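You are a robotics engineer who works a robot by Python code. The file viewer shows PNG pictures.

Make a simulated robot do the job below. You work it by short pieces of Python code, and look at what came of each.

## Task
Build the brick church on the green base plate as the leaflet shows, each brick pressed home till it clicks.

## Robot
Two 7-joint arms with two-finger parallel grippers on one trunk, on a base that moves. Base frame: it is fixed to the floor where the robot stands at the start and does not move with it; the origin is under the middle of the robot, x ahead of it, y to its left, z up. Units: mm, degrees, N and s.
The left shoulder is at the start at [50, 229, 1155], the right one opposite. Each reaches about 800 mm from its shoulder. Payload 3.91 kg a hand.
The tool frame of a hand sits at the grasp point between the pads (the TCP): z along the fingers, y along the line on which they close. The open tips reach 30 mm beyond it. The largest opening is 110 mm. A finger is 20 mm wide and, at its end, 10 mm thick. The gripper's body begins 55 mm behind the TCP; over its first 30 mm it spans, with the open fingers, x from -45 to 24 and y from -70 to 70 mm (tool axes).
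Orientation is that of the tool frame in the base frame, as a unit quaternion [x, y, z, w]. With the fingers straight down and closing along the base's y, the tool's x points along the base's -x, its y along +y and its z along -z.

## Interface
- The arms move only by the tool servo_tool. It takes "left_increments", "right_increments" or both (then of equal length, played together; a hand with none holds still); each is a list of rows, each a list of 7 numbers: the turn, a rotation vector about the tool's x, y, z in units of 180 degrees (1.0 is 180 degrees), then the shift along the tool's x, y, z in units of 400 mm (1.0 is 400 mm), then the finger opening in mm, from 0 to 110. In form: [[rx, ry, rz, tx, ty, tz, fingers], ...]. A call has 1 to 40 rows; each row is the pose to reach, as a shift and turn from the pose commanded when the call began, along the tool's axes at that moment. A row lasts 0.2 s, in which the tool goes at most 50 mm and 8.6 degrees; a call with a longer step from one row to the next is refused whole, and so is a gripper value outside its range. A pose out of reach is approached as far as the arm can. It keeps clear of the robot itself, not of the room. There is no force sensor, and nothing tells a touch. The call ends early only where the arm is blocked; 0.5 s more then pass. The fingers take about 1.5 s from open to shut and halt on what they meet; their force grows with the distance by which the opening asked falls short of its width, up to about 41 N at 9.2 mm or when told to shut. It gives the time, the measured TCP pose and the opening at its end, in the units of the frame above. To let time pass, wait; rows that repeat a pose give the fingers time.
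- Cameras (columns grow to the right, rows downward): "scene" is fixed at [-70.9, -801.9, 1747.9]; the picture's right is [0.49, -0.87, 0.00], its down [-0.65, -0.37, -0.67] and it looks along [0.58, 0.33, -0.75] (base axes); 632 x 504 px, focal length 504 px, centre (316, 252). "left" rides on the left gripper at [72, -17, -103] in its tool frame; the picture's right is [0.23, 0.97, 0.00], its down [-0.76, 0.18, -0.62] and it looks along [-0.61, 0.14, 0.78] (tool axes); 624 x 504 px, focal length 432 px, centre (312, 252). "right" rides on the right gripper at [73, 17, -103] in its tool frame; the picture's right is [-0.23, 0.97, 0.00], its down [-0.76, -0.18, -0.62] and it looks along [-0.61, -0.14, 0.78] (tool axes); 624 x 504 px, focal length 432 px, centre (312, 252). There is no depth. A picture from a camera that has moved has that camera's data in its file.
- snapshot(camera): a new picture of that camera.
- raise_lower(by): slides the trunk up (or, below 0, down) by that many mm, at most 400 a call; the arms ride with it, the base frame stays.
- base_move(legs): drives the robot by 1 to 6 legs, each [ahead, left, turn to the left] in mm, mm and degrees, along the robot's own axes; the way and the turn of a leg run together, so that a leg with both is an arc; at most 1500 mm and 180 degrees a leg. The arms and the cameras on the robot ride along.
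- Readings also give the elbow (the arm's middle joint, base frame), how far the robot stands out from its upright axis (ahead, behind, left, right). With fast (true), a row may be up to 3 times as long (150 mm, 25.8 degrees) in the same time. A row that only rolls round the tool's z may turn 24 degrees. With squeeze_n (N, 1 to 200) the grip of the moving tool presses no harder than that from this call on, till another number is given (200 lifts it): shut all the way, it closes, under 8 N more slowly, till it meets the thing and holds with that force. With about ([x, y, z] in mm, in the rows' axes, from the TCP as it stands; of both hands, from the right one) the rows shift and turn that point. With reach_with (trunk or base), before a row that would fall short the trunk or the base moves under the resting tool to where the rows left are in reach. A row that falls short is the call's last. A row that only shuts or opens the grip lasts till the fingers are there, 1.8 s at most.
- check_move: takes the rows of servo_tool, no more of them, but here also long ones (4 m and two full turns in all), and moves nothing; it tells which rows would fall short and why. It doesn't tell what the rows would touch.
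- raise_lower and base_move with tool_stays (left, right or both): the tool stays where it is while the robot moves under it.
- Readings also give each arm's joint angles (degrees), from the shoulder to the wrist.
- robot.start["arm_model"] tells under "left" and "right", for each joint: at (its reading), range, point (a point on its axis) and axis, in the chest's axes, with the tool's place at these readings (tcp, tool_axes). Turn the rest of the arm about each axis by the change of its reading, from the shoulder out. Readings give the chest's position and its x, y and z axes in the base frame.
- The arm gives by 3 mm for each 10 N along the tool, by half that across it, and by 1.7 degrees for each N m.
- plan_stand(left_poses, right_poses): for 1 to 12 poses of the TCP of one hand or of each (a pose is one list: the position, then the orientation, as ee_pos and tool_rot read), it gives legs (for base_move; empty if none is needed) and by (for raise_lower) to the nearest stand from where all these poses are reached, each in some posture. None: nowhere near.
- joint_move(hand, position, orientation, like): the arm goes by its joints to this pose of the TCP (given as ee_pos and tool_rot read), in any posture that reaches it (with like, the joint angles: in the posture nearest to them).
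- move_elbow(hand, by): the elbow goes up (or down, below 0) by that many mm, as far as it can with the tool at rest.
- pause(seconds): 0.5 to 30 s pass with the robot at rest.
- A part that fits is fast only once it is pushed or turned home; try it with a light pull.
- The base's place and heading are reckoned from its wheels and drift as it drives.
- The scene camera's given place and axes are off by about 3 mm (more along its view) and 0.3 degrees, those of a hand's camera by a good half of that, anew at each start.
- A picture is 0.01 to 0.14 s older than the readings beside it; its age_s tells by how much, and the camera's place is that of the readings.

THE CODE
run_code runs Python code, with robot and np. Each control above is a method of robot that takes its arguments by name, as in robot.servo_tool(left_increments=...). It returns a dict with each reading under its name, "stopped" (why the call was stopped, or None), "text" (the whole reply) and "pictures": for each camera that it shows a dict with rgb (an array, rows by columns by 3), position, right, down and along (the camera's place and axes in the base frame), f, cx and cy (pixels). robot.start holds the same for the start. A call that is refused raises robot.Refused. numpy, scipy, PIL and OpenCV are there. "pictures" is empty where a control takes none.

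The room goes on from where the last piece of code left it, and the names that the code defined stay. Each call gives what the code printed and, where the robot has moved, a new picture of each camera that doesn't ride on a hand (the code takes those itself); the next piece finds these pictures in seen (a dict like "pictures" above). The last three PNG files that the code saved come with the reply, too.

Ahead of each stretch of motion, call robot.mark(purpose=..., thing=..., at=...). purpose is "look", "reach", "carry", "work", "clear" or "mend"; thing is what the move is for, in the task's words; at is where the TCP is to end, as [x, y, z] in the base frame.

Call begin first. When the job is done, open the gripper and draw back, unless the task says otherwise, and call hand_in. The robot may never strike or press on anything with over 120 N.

Request:
begin()

```text
The code runs in /workdir/runs/start0.
time_s: 0.0
left_ee_pos: [351.4, -7.8, 1130.3]
left_tool_rot: [0.0, 1.0, 0.0, 0.0]
left_opening: 109.7
left_joint angles: [106.7, 13.4, -76.8, 100.9, -70.4, 103.0, -88.3]
left_elbow: [340.8, 282.5, 1245.7]
right_ee_pos: [295.5, -328.0, 1188.6]
right_tool_rot: [0.0, 1.0, 0.0, 0.0]
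right_opening: 109.8
right_joint angles: [1.3, 115.8, 31.3, 118.4, -51.0, 102.8, -139.9]
right_elbow: [64.1, -503.3, 1297.1]
trunk travel left (down, up): [-375.0, 128.0]
robot x, y, heading: [-2.7, -0.5, -0.1]
stands out: [410.0, 295.0, 337.0, 577.0]
chest position: [0.1, 0.8, 1155.1]
chest axes: [[1.0, 0.0, 0.0], [0.0, 1.0, 0.0], [0.0, 0.0, 1.0]]
at 0 s; pictures: scene
```

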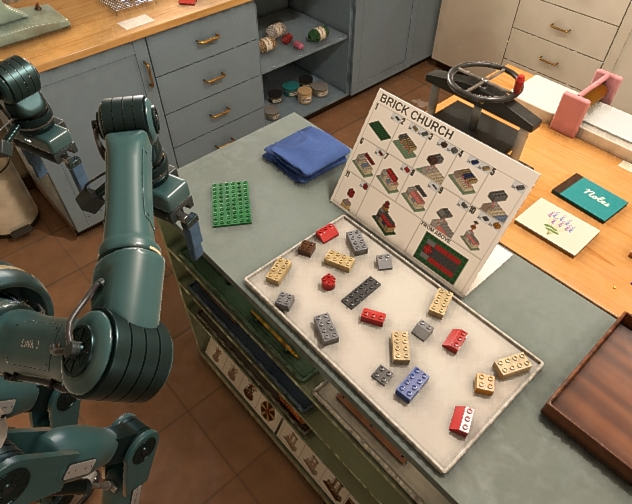

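```python
from PIL import Image
import cv2, json
print(robot.start.keys())
print(robot.start['text'])
print(robot.start['arm_model'])
def save(p,name,scale=1,crop=None):
    im=Image.fromarray(p['rgb'] if isinstance(p,dict) else p)
    if crop: im=im.crop(crop)
    if scale!=1: im=im.resize((int(im.width*scale),int(im.height*scale)),Image.LANCZOS)
    im.save(name)
S={}
for c in ['scene','left','right']:
    r=robot.snapshot(camera=c)
    S[c]=r['pictures'][c]
    print({k:v for k,v in S[c].items() if k!='rgb'})
save(S['scene'],'a.png',5,(320,80,550,310))
save(S['left'],'b.png',1.5)
save(S['right'],'c.png',1.5)
```

```text
dict_keys(['stopped', 'text', 'time_s', 'left_ee_pos', 'left_tool_rot', 'left_opening', 'left_joint angles', 'left_elbow', 'right_ee_pos', 'right_tool_rot', 'right_opening', 'right_joint angles', 'right_elbow', 'trunk travel left (down, up)', 'robot x, y, heading', 'stands out', 'chest position', 'chest axes', 'pictures', 'arm_model'])
time_s: 0.0
left_ee_pos: [351.4, -7.8, 1130.3]
left_tool_rot: [0.0, 1.0, 0.0, 0.0]
left_opening: 109.7
left_joint angles: [106.7, 13.4, -76.8, 100.9, -70.4, 103.0, -88.3]
left_elbow: [340.8, 282.5, 1245.7]
right_ee_pos: [295.5, -328.0, 1188.6]
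right_tool_rot: [0.0, 1.0, 0.0, 0.0]
right_opening: 109.8
right_joint angles: [1.3, 115.8, 31.3, 118.4, -51.0, 102.8, -139.9]
right_elbow: [64.1, -503.3, 1297.1]
trunk travel left (down, up): [-375.0, 128.0]
robot x, y, heading: [-2.7, -0.5, -0.1]
stands out: [410.0, 295.0, 337.0, 577.0]
chest position: [0.1, 0.8, 1155.1]
chest axes: [[1.0, 0.0, 0.0], [0.0, 1.0, 0.0], [0.0, 0.0, 1.0]]
{'left': {'at': [106.66, 13.43, -76.82, 100.94, -70.36, 103.02, -88.32], 'range': [[-66.0, 170.0], [-23.0, 147.0], [-147.0, 147.0], [2.0, 144.0], [-164.0, 164.0], [-115.0, 115.0], [-172.0, 172.0]], 'point': [[50.0, 164.6, 0.0], [50.0, 229.0, 0.0], [136.7, 250.6, 25.9], [341.9, 282.1, 92.1], [358.1, 189.6, 120.3], [352.3, -9.1, 166.2], [352.3, -9.1, 111.2]], 'axis': [[0.0, -1.0, 0.0], [-0.2866, 0.0, 0.958], [-0.9318, -0.2323, -0.2788], [0.3298, -0.2218, -0.9176], [0.0283, 0.9739, -0.2253], [0.9996, -0.029, 0.0], [0.0, 0.0, 1.0]], 'slides': [False, False, False, False, False, False, False], 'tcp': [352.3, -9.1, -23.8], 'tool_axes': [[-1.0, -0.0003, 0.0], [-0.0003, 1.0, 0.0], [0.0, 0.0, -1.0]]}, 'right': {'at': [1.31, 115.76, 31.31, 118.39, -50.97, 102.83, -139.92], 'range': [[-66.0, 170.0], [-23.0, 147.0], [-147.0, 147.0], [2.0, 144.0], [-164.0, 164.0], [-115.0, 115.0], [-172.0, 172.0]], 'point': [[50.0, -164.6, 0.0], [50.0, -229.0, 0.0], [49.1, -312.8, 40.4], [63.8, -503.7, 144.4], [143.3, -457.2, 178.1], [295.6, -329.3, 223.4], [295.7, -329.3, 168.4]], 'axis': [[0.0, -1.0, 0.0], [-0.9997, 0.0, -0.0229], [-0.01, -0.9006, 0.4345], [-0.5372, 0.3713, 0.7573], [0.7467, 0.6269, 0.2224], [-0.643, 0.7659, 0.0], [0.0003, 0.0002, -1.0]], 'slides': [False, False, False, False, False, False, False], 'tcp': [295.7, -329.3, 33.4], 'tool_axes': [[-1.0, 0.0012, -0.0003], [0.0012, 1.0, 0.0002], [0.0003, 0.0002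, -1.0]]}}
{'position': array([ -70.9, -801.9, 1747.9]), 'right': array([ 0.4898, -0.8718,  0.    ]), 'down': array([-0.6506, -0.3655, -0.6657]), 'along': array([ 0.5804,  0.3261, -0.7462]), 'f': 503.8, 'cx': 316.0, 'cy': 252.0, 'age_s': 0.055}
{'position': array([ 279.8,  -26.1, 1235.2]), 'right': array([-0.2284,  0.9736,  0.0014]), 'down': array([0.7619, 0.1778, 0.6228]), 'along': array([ 0.6061,  0.1433, -0.7824]), 'f': 432.2, 'cx': 312.0, 'cy': 252.0, 'age_s': 0.026}
{'position': array([ 222.7, -313.4, 1291.5]), 'right': array([2.287e-01, 9.735e-01, 6.000e-04]), 'down': array([ 0.7613, -0.1793,  0.6231]), 'along': array([ 0.6067, -0.1421, -0.7821]), 'f': 432.2, 'cx': 312.0, 'cy': 252.0, 'age_s': 0.019}
at 0 s; pictures: a.png, b.png, c.png
```

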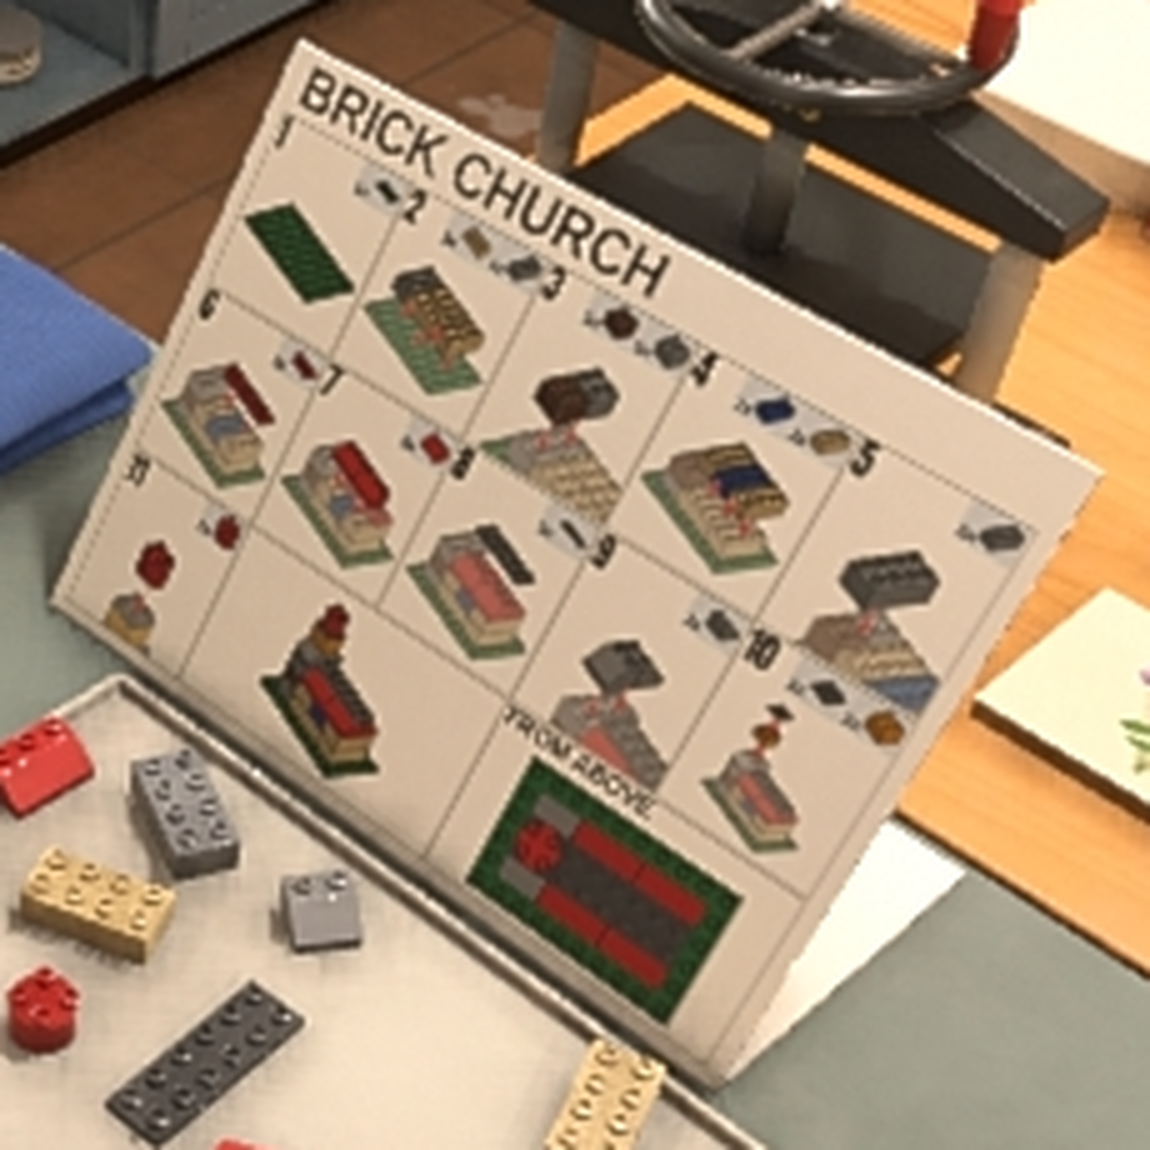

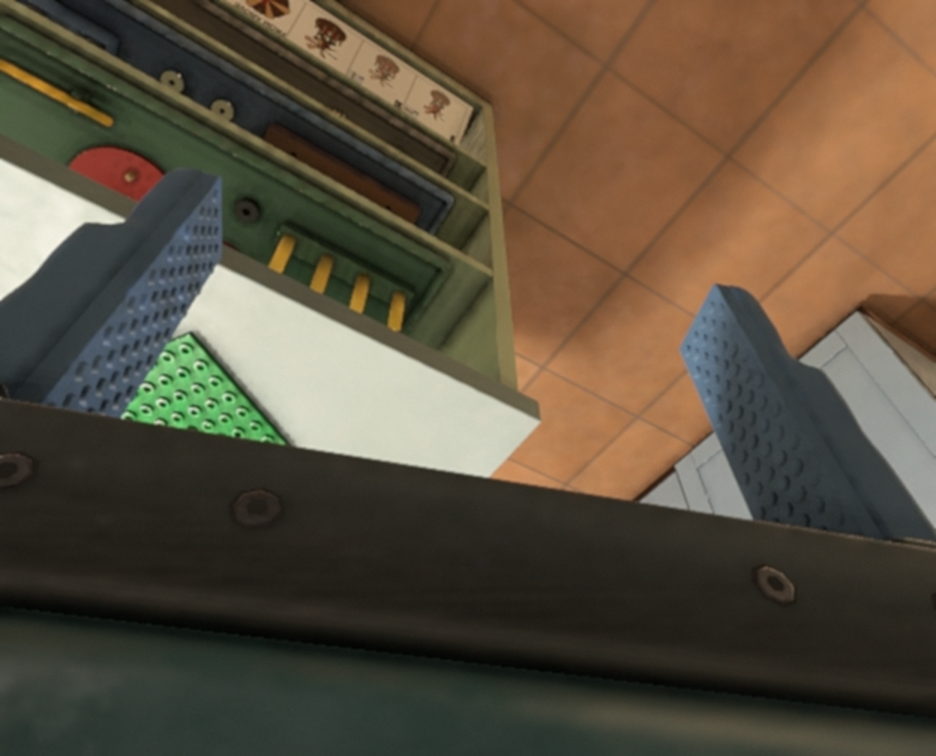

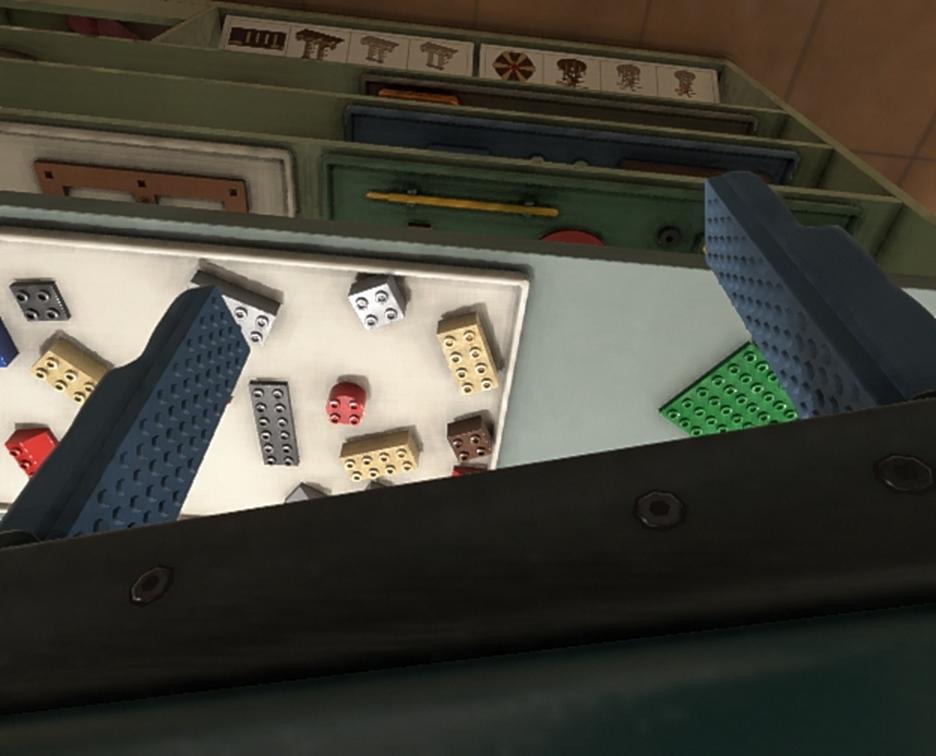

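```python
save(S['scene'],'a.png',4,(240,200,560,480))
save(S['scene'],'b.png',8,(180,150,300,260))
save(S['right'],'c.png',3,(0,130,400,380))
```

```text
at 0 s; pictures: a.png, b.png, c.png
```

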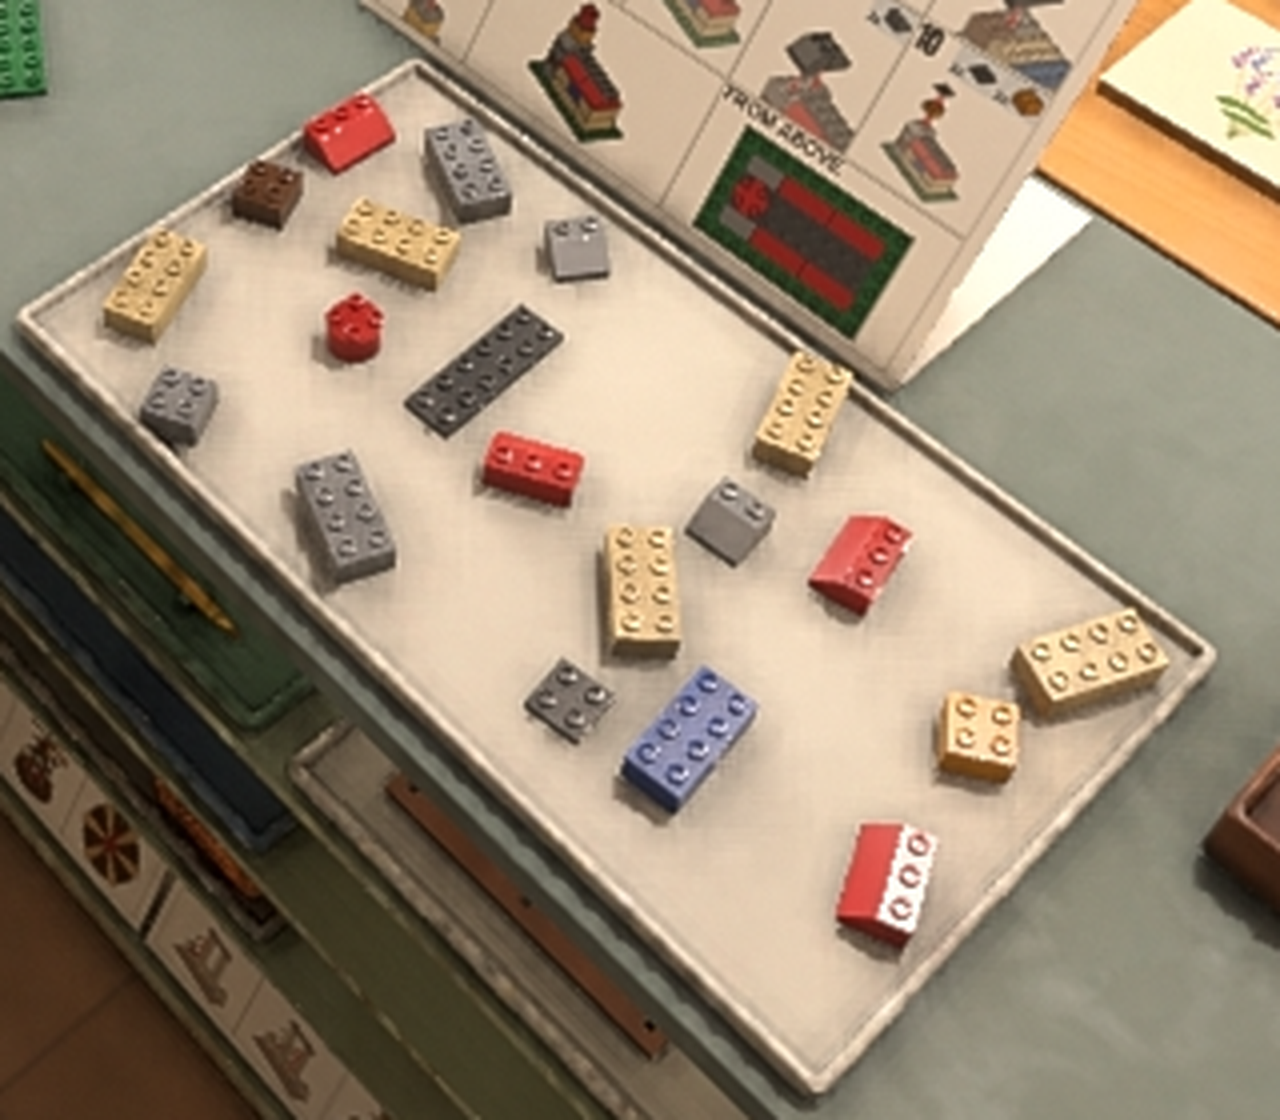

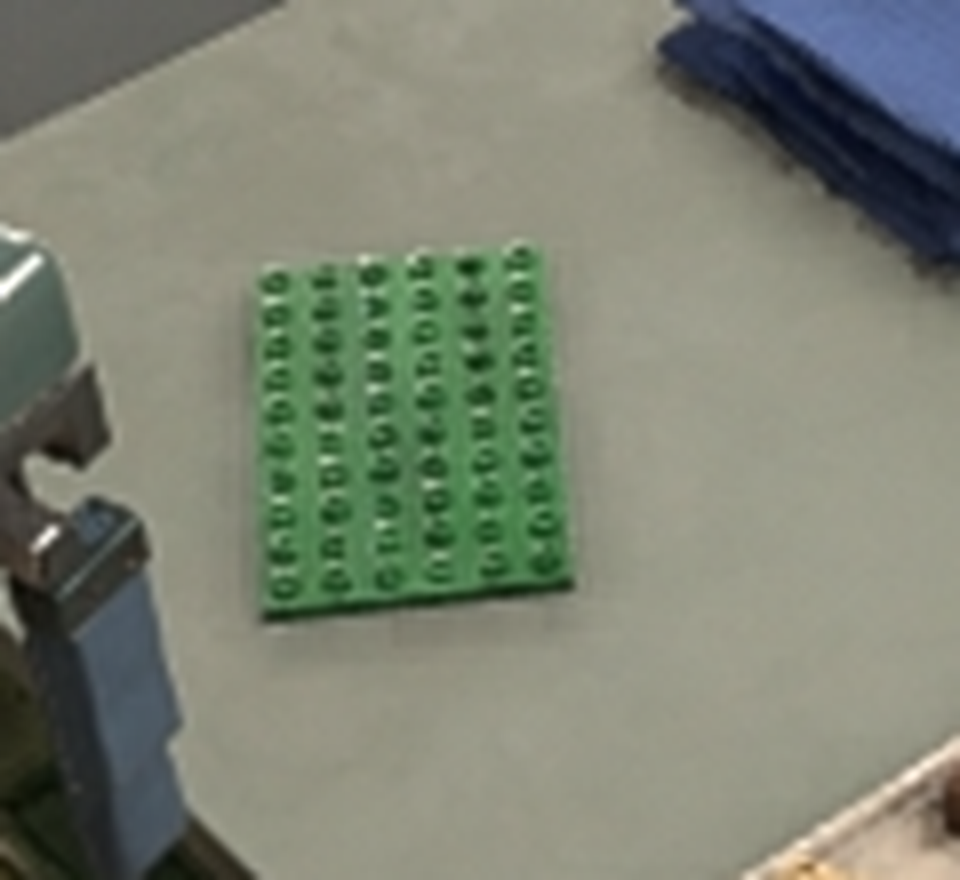

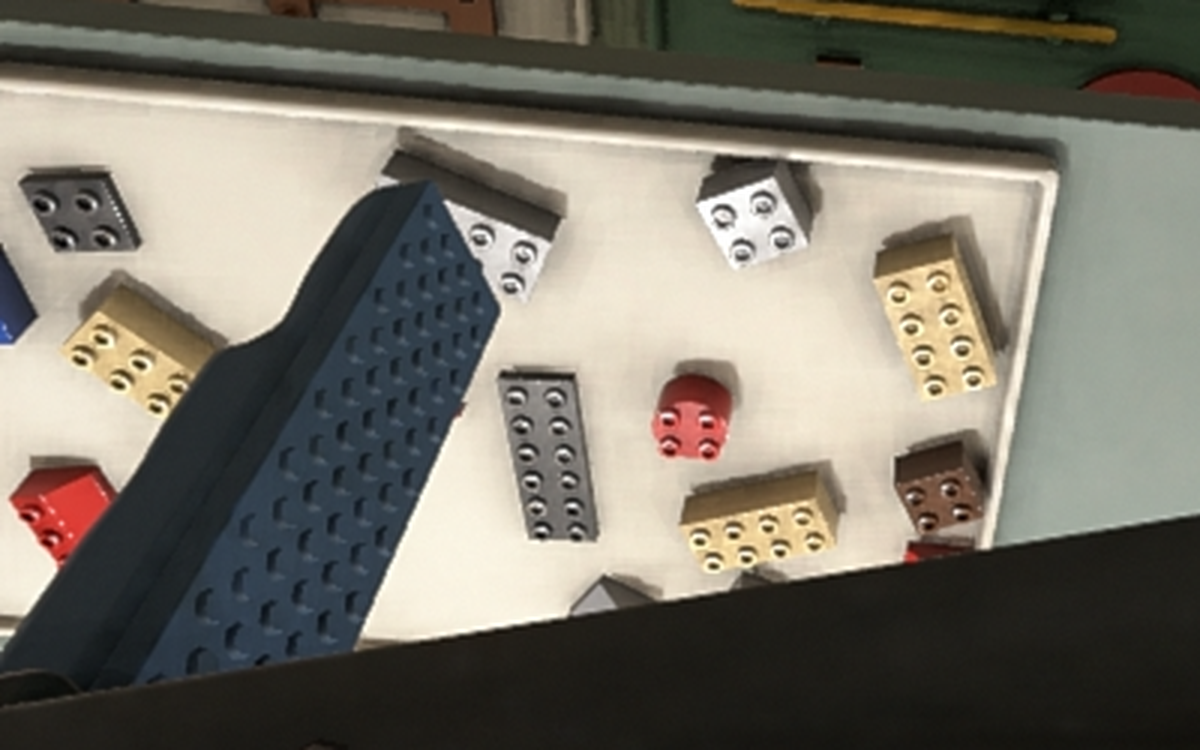

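```python
def ray(p,u,v):
    d=p['along']+p['right']*(u-p['cx'])/p['f']+p['down']*(v-p['cy'])/p['f']
    return np.array(p['position'],float),d/np.linalg.norm(d)
def tri(*obs):
    A=np.zeros((3,3));b=np.zeros(3);rs=[]
    for p,u,v in obs:
        o,d=ray(p,u,v);M=np.eye(3)-np.outer(d,d);A+=M;b+=M@o;rs.append((o,M))
    x=np.linalg.solve(A,b)
    return x,[round(float(np.linalg.norm(M@(x-o))),1) for o,M in rs]
def onz(p,u,v,z):
    o,d=ray(p,u,v);return o+d*(z-o[2])/d[2]
def proj(p,X):
    X=np.asarray(X,float)-p['position']
    z=X@p['along']
    return np.stack([p['cx']+p['f']*(X@p['right'])/z,p['cy']+p['f']*(X@p['down'])/z],-1)
np.set_printoptions(precision=2,suppress=True,linewidth=160)
sc=lambda x,y:(S['scene'],240+x/4,200+y/4)
rc=lambda x,y:(S['right'],x/3,130+y/3)
print('round',tri(sc(355,313),rc(690,432)))
print('plate22',tri(sc(571,695),rc(75,221)))
print('plate26',tri(sc(484,367),rc(547,465)))
print('plate26 a',tri(sc(437,410),rc(535,397)))
print('plate26 b',tri(sc(533,327),rc(558,530)))
print('brown',tri(sc(269,180),rc(938,505)))
print('tray corner',tri(sc(22,318),rc(1050,177)))
print('base corner',tri((S['scene'],180+265/8,150+612/8),(S['right'],660/1.5,411/1.5)))
for x,y in [(265,612),(573,580),(538,246),(256,270)]:
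    print(onz(S['scene'],180+x/8,150+y/8,850))
```

```text
round (array([ 539.86, -490.62,  895.38]), [0.5, 0.5])
plate22 (array([ 399.47, -684.76,  878.44]), [2.2, 2.2])
plate26 (array([ 553.44, -563.22,  880.76]), [2.0, 2.0])
plate26 a (array([ 517.63, -553.38,  878.68]), [2.6, 2.6])
plate26 b (array([ 591.22, -574.58,  881.04]), [2.1, 2.1])
brown (array([ 601.07, -401.56,  897.07]), [1.0, 1.0])
tray corner (array([ 460.19, -327.47,  882.46]), [3.7, 3.7])
base corner (array([ 455.19, -270.18, 1033.4 ]), [9.7, 9.7])
[ 575.98 -143.29  850.  ]
[ 634.89 -219.27  850.  ]
[ 762.99 -117.85  850.  ]
[705.75 -41.47 850.  ]
at 0 s; pictures: none, as the robot has not moved
```

```python
print('base corner',tri((S['scene'],180+573/8,150+580/8),(S['right'],660/1.5,411/1.5)))
print('base corner2',tri((S['scene'],180+265/8,150+612/8),(S['right'],752/1.5,343/1.5),(S['left'],191/1.5,334/1.5)))
def topview(p,z,x0,x1,y0,y1,res=1.0,grid=50):
    # up = +x, left = +y
    xs=np.arange(x1,x0,-res);ys=np.arange(y1,y0,-res)
    X,Y=np.meshgrid(xs,ys,indexing='ij')
    uv=proj(p,np.stack([X,Y,np.full_like(X,z)],-1)).astype(np.float32)
    im=cv2.remap(p['rgb'],uv[...,0],uv[...,1],cv2.INTER_CUBIC)
    if grid:
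        for x in np.arange(np.ceil(x0/grid)*grid,x1,grid):
            r=int(round((x1-x)/res));cv2.line(im,(0,r),(12,r),(255,255,0),1);cv2.putText(im,str(int(x)),(14,r+4),0,0.4,(255,255,0),1)
        for y in np.arange(np.ceil(y0/grid)*grid,y1,grid):
            c=int(round((y1-y)/res));cv2.line(im,(c,0),(c,12),(255,255,0),1);cv2.putText(im,str(int(y)),(c-15,24),0,0.4,(255,255,0),1)
    return im
save(topview(S['scene'],885,200,1000,-1100,100,0.9),'a.png')
for x,y in [(55,603),(722,1090)]:
    print(onz(S['scene'],320+x/5,80+y/5,872))
for x,y in [(303,38),(1105,472)]:
    for z in (1100,1150,1200): print(onz(S['scene'],320+x/5,80+y/5,z))
```

```text
base corner (array([ 611.68, -238.73,  881.  ]), [0.9, 0.9])
base corner2 (array([ 570.01, -155.37,  864.25]), [4.4, 4.3, 2.8])
[ 783.15 -366.16  872.  ]
[ 651.19 -762.9   872.  ]
[ 976.96 -393.32 1100.  ]
[ 896.09 -424.85 1150.  ]
[ 815.23 -456.38 1200.  ]
[ 834.38 -808.9  1100.  ]
[ 764.52 -808.36 1150.  ]
[ 694.65 -807.82 1200.  ]
at 0 s; pictures: a.png
```

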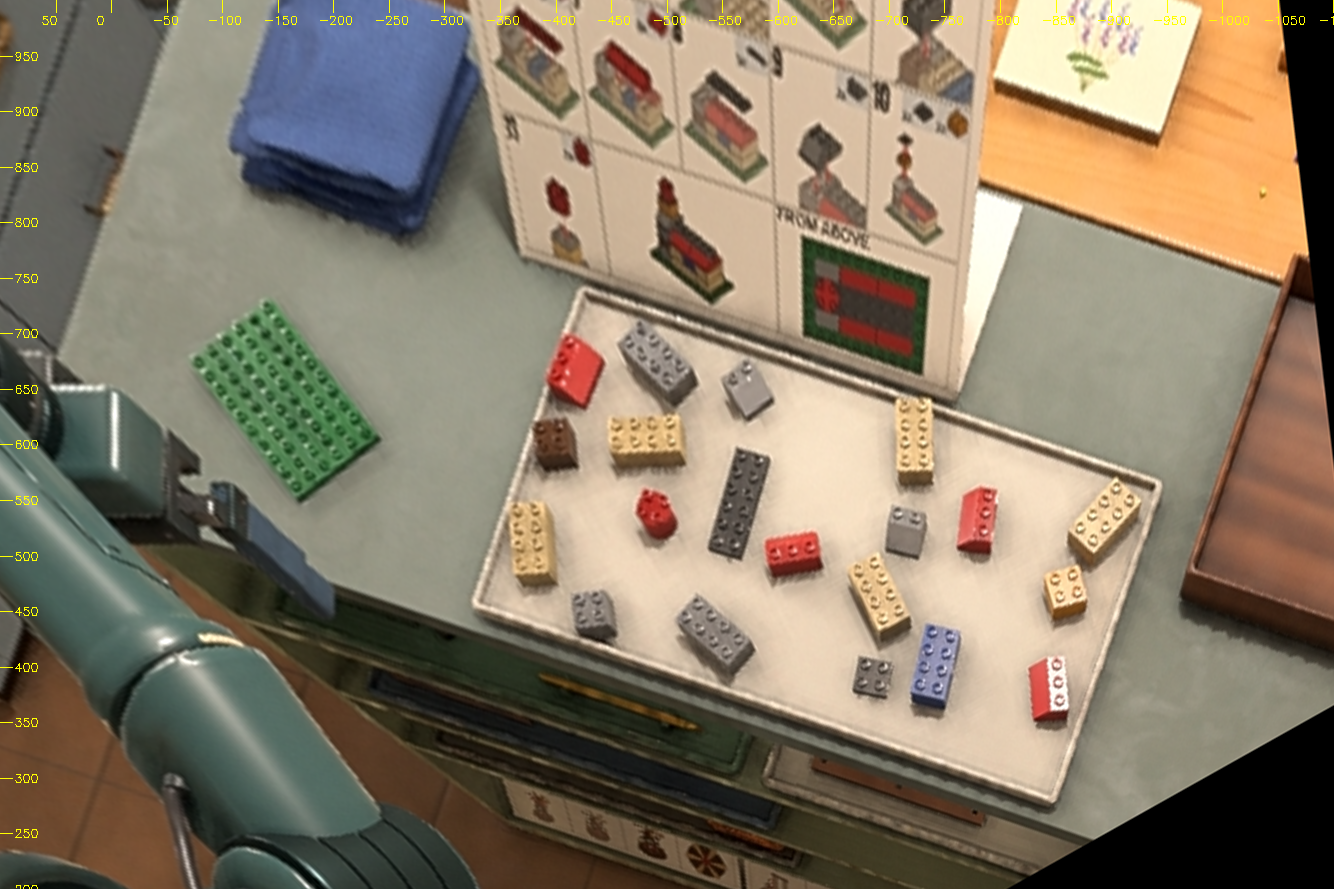

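```python
src=np.float32([[320+303/5,80+38/5],[320+1105/5,80+472/5],[320+722/5,80+1090/5],[320+55/5,80+603/5]])-0.5
W,H=1470,1040
Hm=cv2.getPerspectiveTransform(src,np.float32([[0,0],[W,0],[W,H],[0,H]]))
ims=[robot.snapshot(camera='scene')['pictures']['scene']['rgb'].astype(float) for i in range(3)]
print(np.abs(ims[0]-ims[1]).mean())
save(cv2.warpPerspective(np.mean(ims,0).astype(np.uint8),Hm,(W,H),flags=cv2.INTER_LANCZOS4),'a.png')
from scipy.spatial.transform import Rotation as Rot
R0=Rot.from_quat([0,1,0,0])
def down(yaw): return Rot.from_euler('z',yaw,degrees=True)*R0
def P(x,y,z,yaw): return [x,y,z]+list(down(yaw).as_quat())
print(robot.plan_stand(right_poses=[P(640,-158,920,38),P(640,-158,1080,38),P(530,-890,910,-45),P(380,-840,910,0),P(665,-415,910,-20),P(600,-720,910,0)])['text'])
print(robot.plan_stand(right_poses=[P(640,-158,920,38),P(640,-158,1080,38),P(665,-415,910,-20),P(600,-720,910,0)])['text'])
```

```text
0.821783328310227
legs: [[150.0, -225.0, 0.0], [0.0, 0.0, 15.0]]
by: 0.0
legs: [[150.0, -225.0, 0.0], [0.0, 0.0, 15.0]]
by: 0.0
at 0 s; pictures: scene, a.png
```

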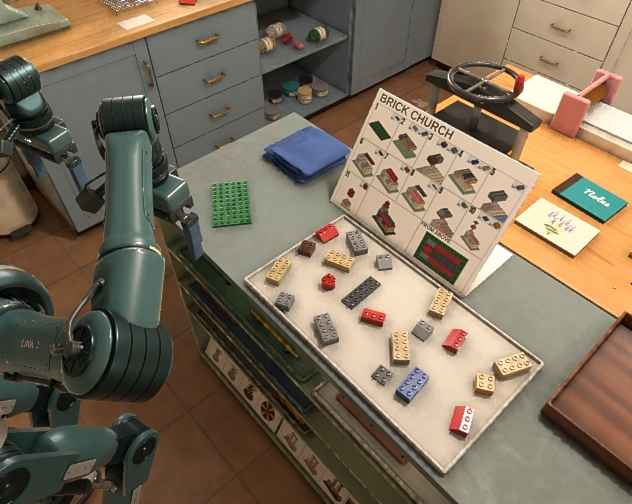

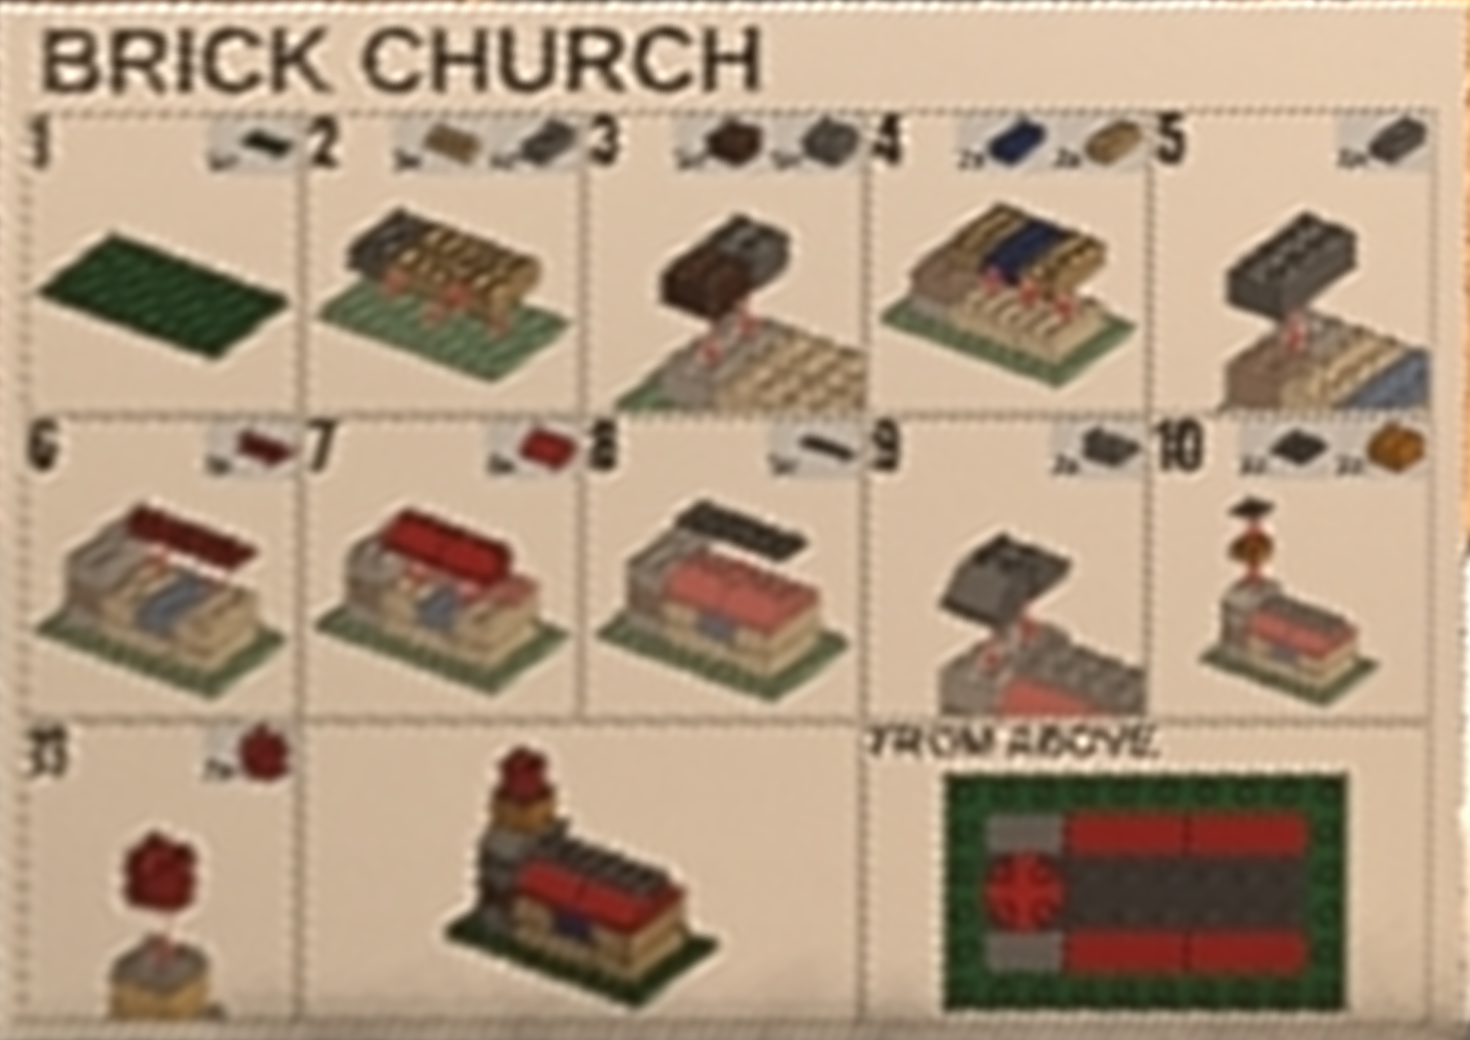

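```python
im=S['scene']['rgb'].copy()
im=(255*(im/255.)**0.6).astype(np.uint8)
big=cv2.resize(im[300:504,0:330],None,fx=4,fy=4,interpolation=cv2.INTER_CUBIC)
for x in range(0,601,100):
    for y in range(-500,301,100):
        u,v=proj(S['scene'],[x,y,0]); 
        q=(int(u*4),int((v-300)*4));cv2.circle(big,q,3,(255,255,0),-1);cv2.putText(big,f'{x},{y}',q,0,0.4,(255,255,0),1)
save(big,'a.png')
```

```text
at 0 s; pictures: a.png
```

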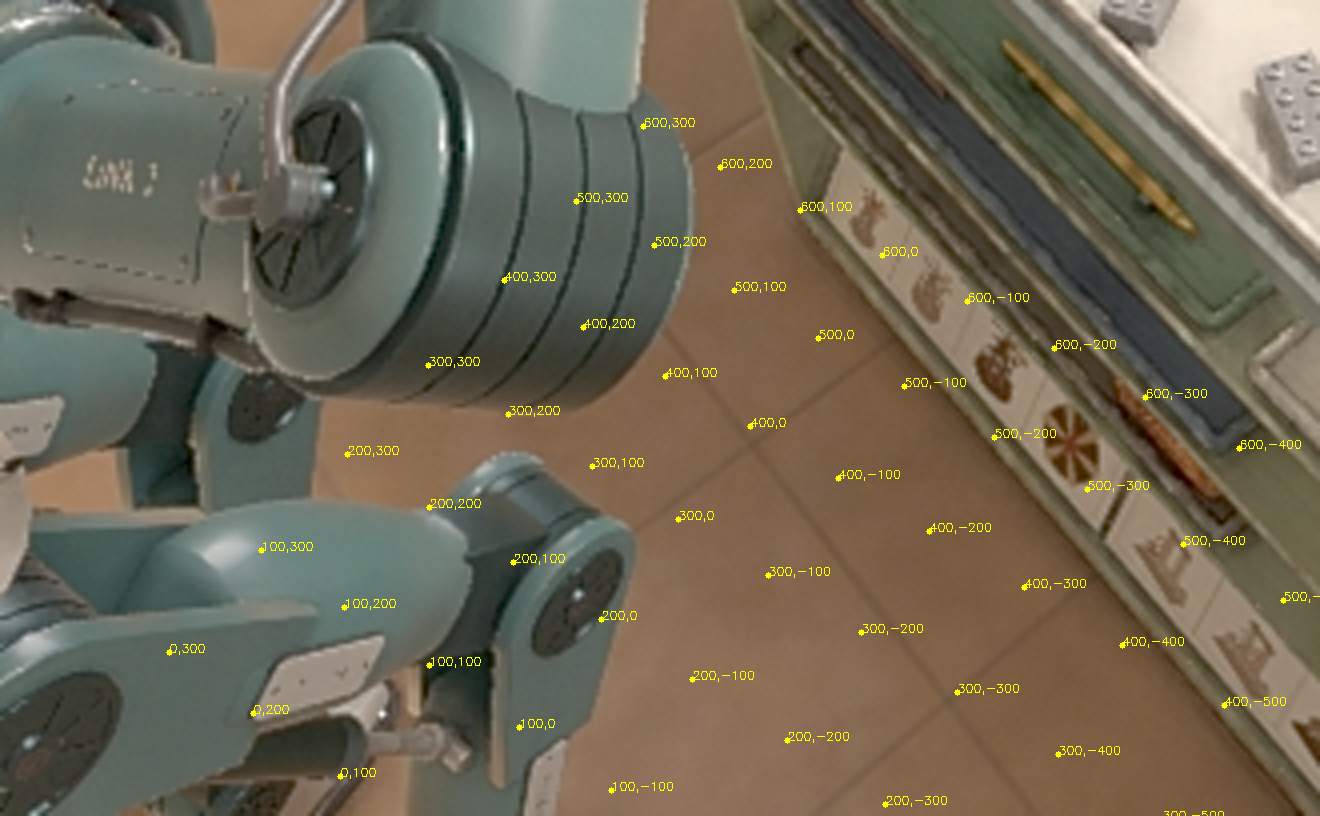

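```python
from scipy.optimize import least_squares
AM=robot.start['arm_model']
def fk(q,hand='right'):
    m=AM[hand];R=np.eye(3);t=np.zeros(3);pts=[]
    for i in range(7):
        a=np.array(m['axis'][i]);a/=np.linalg.norm(a);p=np.array(m['point'][i])
        pts.append(R@p+t)
        Ri=Rot.from_rotvec(a*np.radians(q[i]-m['at'][i])).as_matrix()
        t=R@(p-Ri@p)+t;R=R@Ri
    return R@np.array(m['tcp'])+t,R@np.array(m['tool_axes']).T,pts
p,R,pts=fk(AM['right']['at']);pts=np.array(pts)
print(np.linalg.norm(pts[3]-pts[1]),np.linalg.norm(pts[5]-pts[3]),np.linalg.norm(p-pts[5]))
for e in (2,10,20,30,40,60):
    q=list(AM['right']['at']);q[3]=e;_,_,pp=fk(q);print(e,np.linalg.norm(pp[5]-pp[1]))
def s4(x,y,z=892): return onz(S['scene'],240+x/4,200+y/4,z)
# two points along the long axis (or the stud row) of each top face
B0={'tanA':((128,308),(185,245)),'tanB':((352,214),(447,250)),'tanC':((782,435),(825,365)),'tanD':((646,628),(642,537)),'tanE':((1045,668),(1145,635)),
'greyA':((362,547),(327,462)),'greyB':((482,185),(450,130)),'blue':((662,765),(727,692)),'brown':((251,174),(285,187)),'grey22':((163,384),(197,397)),
'redA':((503,456),(566,471)),'redB':((866,580),(897,537)),'redC':((901,908),(920,845)),'redD':((320,130),(362,104)),
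'gsA':((561,229),(590,227)),'gsB':((729,493),(756,510)),'orange':((966,723),(1001,731)),'round':((340,313),(370,313)),'p26':((437,410),(533,327)),'p22':((556,686),(586,706))}
for k,(a,b) in B0.items():
    z=880 if k in('p26','p22') else 893
    a=s4(*a,z);b=s4(*b,z);d=b-a
    print(k,(a+b)/2,round(np.degrees(np.arctan2(d[1],d[0]))),round(np.linalg.norm(d),1))
```

```text
310.64753338792184 300.64530596701485 190.00002631578766
2 610.5888795566586
10 611.1474714274724
20 607.6608602426096
30 599.5508535573907
40 586.8792259591992
60 548.2712411928749
tanA [ 510.39 -382.18  893.  ] -4 53.9
tanB [ 604.58 -483.76  893.  ] -88 59.1
tanC [ 605.08 -722.54  893.  ] -4 54.4
tanD [ 462.28 -692.54  893.  ] 25 51.2
tanE [ 532.04 -894.46  893.  ] -42 55.0
greyA [ 430.22 -543.52  893.  ] 48 53.4
greyB [ 674.69 -490.93  893.  ] 50 46.8
blue [ 401.75 -743.54  893.  ] -14 50.6
brown [ 602.39 -399.81  893.  ] -88 22.2
grey22 [ 449.93 -434.42  893.  ] -86 20.1
redA [ 499.23 -616.54  893.  ] -77 32.8
redB [ 531.84 -789.33  893.  ] -10 31.6
redC [ 381.89 -852.75  893.  ] 3 31.9
redD [ 667.86 -412.05  893.  ] -20 33.1
gsA [ 655.82 -569.08  893.  ] -55 16.5
gsB [ 529.58 -717.55  893.  ] -101 15.8
orange [ 467.57 -859.64  893.  ] -75 15.8
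round [ 540.97 -489.89  893.  ] -61 16.3
p26 [ 551.53 -564.6   880.  ] -15 78.5
p22 [ 395.62 -685.1   880.  ] -99 16.9
at 0 s; pictures: none, as the robot has not moved
```

```python
def ik(pw,Rw,stand,q0,hand='right',zc=1155):
    Rb=Rot.from_euler('z',stand[2],degrees=True).as_matrix()
    p=Rb.T@(np.array(pw)-[stand[0],stand[1],zc]);R=Rb.T@Rw.as_matrix()
    rg=np.array(AM[hand]['range'])
    def f(q):
        pp,RR,_=fk(q,hand)
        return np.r_[pp-p,300*Rot.from_matrix(RR@R.T).as_rotvec(),0.003*(q-q0)]
    s=least_squares(f,np.clip(q0,rg[:,0]+1,rg[:,1]-1),bounds=(rg[:,0],rg[:,1]))
    return s.x,np.linalg.norm(s.fun[:6]),Rb@fk(s.x,hand)[2][3]+[stand[0],stand[1],zc]
q0=np.array(AM['right']['at'])
st=(125,-220,10)
for nm,pw,yaws in [('tower',(678,-128,1060),(38,-52,128)),('plate',(640,-158,915),(38,-52,128)),('tanE',(532,-894,908),(-132,-42,48)),('greyA',(430,-543,908),(-42,48,138)),('tanA',(510,-382,908),(-94,-4,86)),('redC',(382,-852,908),(-87,3,93,-177)),('greyB',(675,-491,908),(-40,50,140))]:
    for yw in yaws:
        q,e,el=ik(pw,down(yw),st,q0);print(nm,yw,np.round(q),round(e,1),np.round(el))
```

```text
tower 38 [ -66.  147.   75.   95.  -71.   73. -149.] 133.6 [ 486. -544. 1260.]
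tower -52 [-66. 147.  75.  95. -71.  73. -59.] 133.6 [ 486. -544. 1260.]
tower 128 [ -61.  147.   60.  126. -115.   50. -172.] 260.8 [ 478. -547. 1276.]
plate 38 [ -66.  147.   57.  105.  -75.   56. -145.] 123.7 [ 487. -546. 1254.]
plate -52 [-66. 147.  57. 105. -75.  56. -55.] 123.7 [ 487. -546. 1254.]
plate 128 [ -66.  147.   43.  125. -130.   38. -172.] 210.6 [ 488. -548. 1250.]
tanE -132 [-15. 100. -19.  55. -61.  69. -79.] 0.0 [ 298. -733. 1196.]
tanE -42 [ -25.   85.   22.   55.  -92.   84. -165.] 0.0 [ 275. -740. 1128.]
tanE 48 [ -62.  131.  -51.   55. -148.  -60. -118.] 0.0 [ 429. -647. 1234.]
greyA -42 [ -38.   63.   34.  140. -108.  102.  -96.] 0.0 [ 198. -726. 1042.]
greyA 48 [ -66.   80.   53.  142. -105.   87. -172.] 25.2 [ 237. -745. 1128.]
greyA 138 [ -37.  147.  -24.  143. -164.   15. -172.] 84.3 [ 412. -580. 1347.]
tanA -94 [-51. 138.  30. 127. -83.  49.  -9.] 0.0 [ 440. -601. 1291.]
tanA -4 [-53. 135.  33. 127. -85.  53. -98.] 0.0 [ 439. -612. 1278.]
tanA 86 [ -48.  147.   23.  133.  -93.   40. -172.] 33.4 [ 447. -560. 1318.]
redC -87 [ -49.   51.   71.   92. -115.  105. -119.] 0.0 [ 127. -708. 1031.]
redC 3 [ -66.   57.   67.  108. -111.   94. -172.] 113.3 [ 125. -726. 1085.]
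redC 93 [ -25.  132.  -70.   92. -164.  -37. -172.] 2.9 [ 344. -661. 1327.]
redC -177 [ -66.  147.  147.  144.   10.  115. -172.] 566.6 [ 474. -553. 1278.]
greyB -40 [ -58.  136.   26.   88.  -60.   55. -109.] 0.0 [ 451. -606. 1263.]
greyB 50 [ -66.  126.   45.  100.  -88.   63. -172.] 59.8 [ 437. -643. 1221.]
greyB 140 [ -51.  147.  -10.   94. -164.  -26. -172.] 116.9 [ 452. -569. 1304.]
at 0 s; pictures: none, as the robot has not moved
```

```python
qn=np.array([75,35,-60,90,-65,95,-60.])
for st in [(125,-220,10),(165,-215,0)]:
  print(st)
  for nm,pw,yaws in [('tower',(678,-128,1060),(38,-52,128)),('plate',(640,-158,915),(38,-52,128)),('tanE',(532,-894,908),(-132,-42,48)),('greyA',(430,-543,908),(-132,-42,48,138)),('tanA',(510,-382,908),(-94,-4,86)),('redC',(382,-852,908),(-87,3,93,-177)),('greyB',(675,-491,908),(-40,50,140))]:
    for yw in yaws:
        q,e,el=ik(pw,down(yw),st,qn);print(nm,yw,np.round(q),round(e,1),np.round(el))
```

```text
(125, -220, 10)
tower 38 [  96.    2.  -81.   52.  -91.  101. -157.] 0.0 [ 516. -375. 1192.]
tower -52 [ 96.   2. -81.  52. -91. 101. -67.] 0.0 [ 516. -375. 1192.]
tower 128 [ 139.   -4. -147.  111. -102.   18. -172.] 210.6 [ 420. -369. 1377.]
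plate 38 [  82.   13.  -87.   74.  -98.   89. -147.] 0.0 [ 522. -434. 1114.]
plate -52 [  80.   13.  -84.   74. -100.   91.  -58.] 0.0 [ 521. -434. 1105.]
plate 128 [ 123.   -2. -147.  110. -107.   25. -172.] 148.7 [ 475. -367. 1309.]
tanE -132 [ 61.  92. -75.  55. -81.  79. -75.] 0.0 [ 280. -740. 1154.]
tanE -42 [  61.   92.  -75.   55.  -81.   79. -165.] 0.0 [ 280. -740. 1154.]
tanE 48 [ -54.  127.  -44.   55. -164.  -57. -111.] 0.0 [ 406. -664. 1245.]
greyA -132 [ 64. 103. -81. 140. -99.  75.   1.] 0.0 [ 224. -746. 1180.]
greyA -42 [ 62. 103. -80. 140. -99.  74. -89.] 0.0 [ 225. -746. 1182.]
greyA 48 [ -15.  135.  -27.  141.  -90.   30. -172.] 6.3 [ 323. -648. 1355.]
greyA 138 [ 65. 103. -83. 140. -99.  75.  91.] 0.0 [ 224. -746. 1178.]
tanA -94 [  62.   60.  -70.  127. -104.   94.  -12.] 0.0 [ 411. -665. 1081.]
tanA -4 [  66.   61.  -75.  127. -103.   92. -101.] 0.0 [ 413. -667. 1092.]
tanA 86 [ 126.   41. -147.  132.  -95.   51. -172.] 35.4 [ 451. -593. 1282.]
redC -87 [  71.  121.  -94.   92.  -80.   69. -114.] 0.0 [ 127. -731. 1201.]
redC 3 [  36.  123.  -82.  110.  -90.   44. -172.] 87.9 [ 175. -718. 1282.]
redC 93 [ -25.  132.  -70.   92. -164.  -37. -172.] 2.9 [ 344. -661. 1327.]
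redC -177 [ 66. 121. -92.  92. -78.  67. -25.] 0.0 [ 132. -731. 1213.]
greyB -40 [  71.   59.  -74.   88.  -99.   90. -102.] 0.0 [ 425. -659. 1104.]
greyB 50 [ 109.   56. -127.  100.  -90.   67. -172.] 59.5 [ 435. -649. 1204.]
greyB 140 [  65.   58.  -65.   88. -103.   93.   77.] 0.0 [ 424. -656. 1087.]
(165, -215, 0)
tower 38 [  97.   -9.  -81.   51.  -90.  100. -158.] 0.0 [ 515. -375. 1195.]
tower -52 [ 97.  -9. -81.  51. -89. 100. -68.] 0.0 [ 515. -375. 1196.]
tower 128 [ 98.  -9. -82.  51. -89. 100. 112.] 0.0 [ 515. -375. 1197.]
plate 38 [  83.    2.  -89.   73.  -97.   88. -147.] 0.0 [ 523. -435. 1116.]
plate -52 [  81.    2.  -87.   73. -100.   90.  -57.] 0.0 [ 522. -434. 1107.]
plate 128 [  70.   -0.  -71.   73. -115.  101.  119.] 0.0 [ 508. -424. 1055.]
tanE -132 [ 64.  82. -71.  58. -89.  83. -73.] 0.0 [ 271. -749. 1135.]
tanE -42 [  64.   82.  -71.   58.  -89.   83. -163.] 0.0 [ 271. -749. 1135.]
tanE 48 [ -59.  136.  -37.   58. -164.  -56. -111.] 0.0 [ 408. -667. 1252.]
greyA -132 [  61.   92.  -76.  141. -101.   80.    2.] 0.0 [ 224. -755. 1156.]
greyA -42 [  60.   92.  -75.  141. -101.   80.  -88.] 0.0 [ 224. -755. 1156.]
greyA 48 [ 131.   88. -147.  142. -103.   80. -172.] 16.3 [ 244. -753. 1158.]
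greyA 138 [  61.   92.  -76.  141. -101.   80.   92.] 0.0 [ 224. -755. 1155.]
tanA -94 [  64.   49.  -73.  127. -105.   97.  -11.] 0.0 [ 414. -665. 1064.]
tanA -4 [  70.   50.  -79.  127. -104.   94. -100.] 0.0 [ 418. -668. 1083.]
tanA 86 [ 127.   25. -147.  132.  -92.   42. -172.] 31.4 [ 452. -567. 1314.]
redC -87 [  67.  113.  -88.   94.  -82.   71. -113.] 0.0 [ 122. -738. 1195.]
redC 3 [  22.  119.  -65.  111.  -90.   45. -172.] 84.3 [ 173. -725. 1281.]
redC 93 [  50.   72. -147.    2. -164.  -92. -170.] 163.3 [ 286. -736. 1075.]
redC -177 [ 64. 113. -86.  94. -81.  69. -23.] 0.0 [ 124. -737. 1201.]
greyB -40 [  74.   48.  -77.   88. -100.   90. -101.] 0.0 [ 428. -663. 1100.]
greyB 50 [ 104.   46. -121.  100.  -90.   68. -172.] 56.3 [ 438. -655. 1201.]
greyB 140 [  66.   47.  -66.   88. -106.   96.   77.] 0.0 [ 426. -657. 1072.]
at 0 s; pictures: none, as the robot has not moved
```

```python
robot.mark(purpose='reach',thing='tray of bricks and green base plate',at=[459,-487,1188])
r=robot.base_move(legs=[[95,-224,10]])
print(r['text'])
for c in ['left','right']:
    S[c+'1']=robot.snapshot(camera=c)['pictures'][c]
save(S['left1'],'a.png',1.5);save(S['right1'],'b.png',1.5)
```

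```text
time_s: 2.7
left_ee_pos: [461.4, -164.3, 1131.7]
left_tool_rot: [-0.084, 0.996, -0.001, -0.001]
left_opening: 109.7
left_joint angles: [106.7, 13.4, -76.8, 100.9, -70.4, 103.0, -88.3]
left_elbow: [401.2, 121.1, 1246.1]
right_ee_pos: [459.6, -488.8, 1187.6]
right_tool_rot: [-0.083, 0.997, 0.0, 0.0]
right_opening: 109.8
right_joint angles: [1.3, 115.8, 31.3, 118.4, -51.0, 102.8, -139.9]
right_elbow: [260.8, -698.3, 1299.4]
trunk travel left (down, up): [-375.0, 128.0]
robot x, y, heading: [114.5, -211.1, 9.8]
stands out: [410.0, 295.0, 337.0, 577.0]
chest position: [112.8, -213.4, 1155.4]
chest axes: [[0.9859, 0.1675, 0.0002], [-0.1675, 0.9859, -0.0003], [-0.0003, 0.0003, 1.0]]
at 3 s; pictures: scene, a.png, b.png
```

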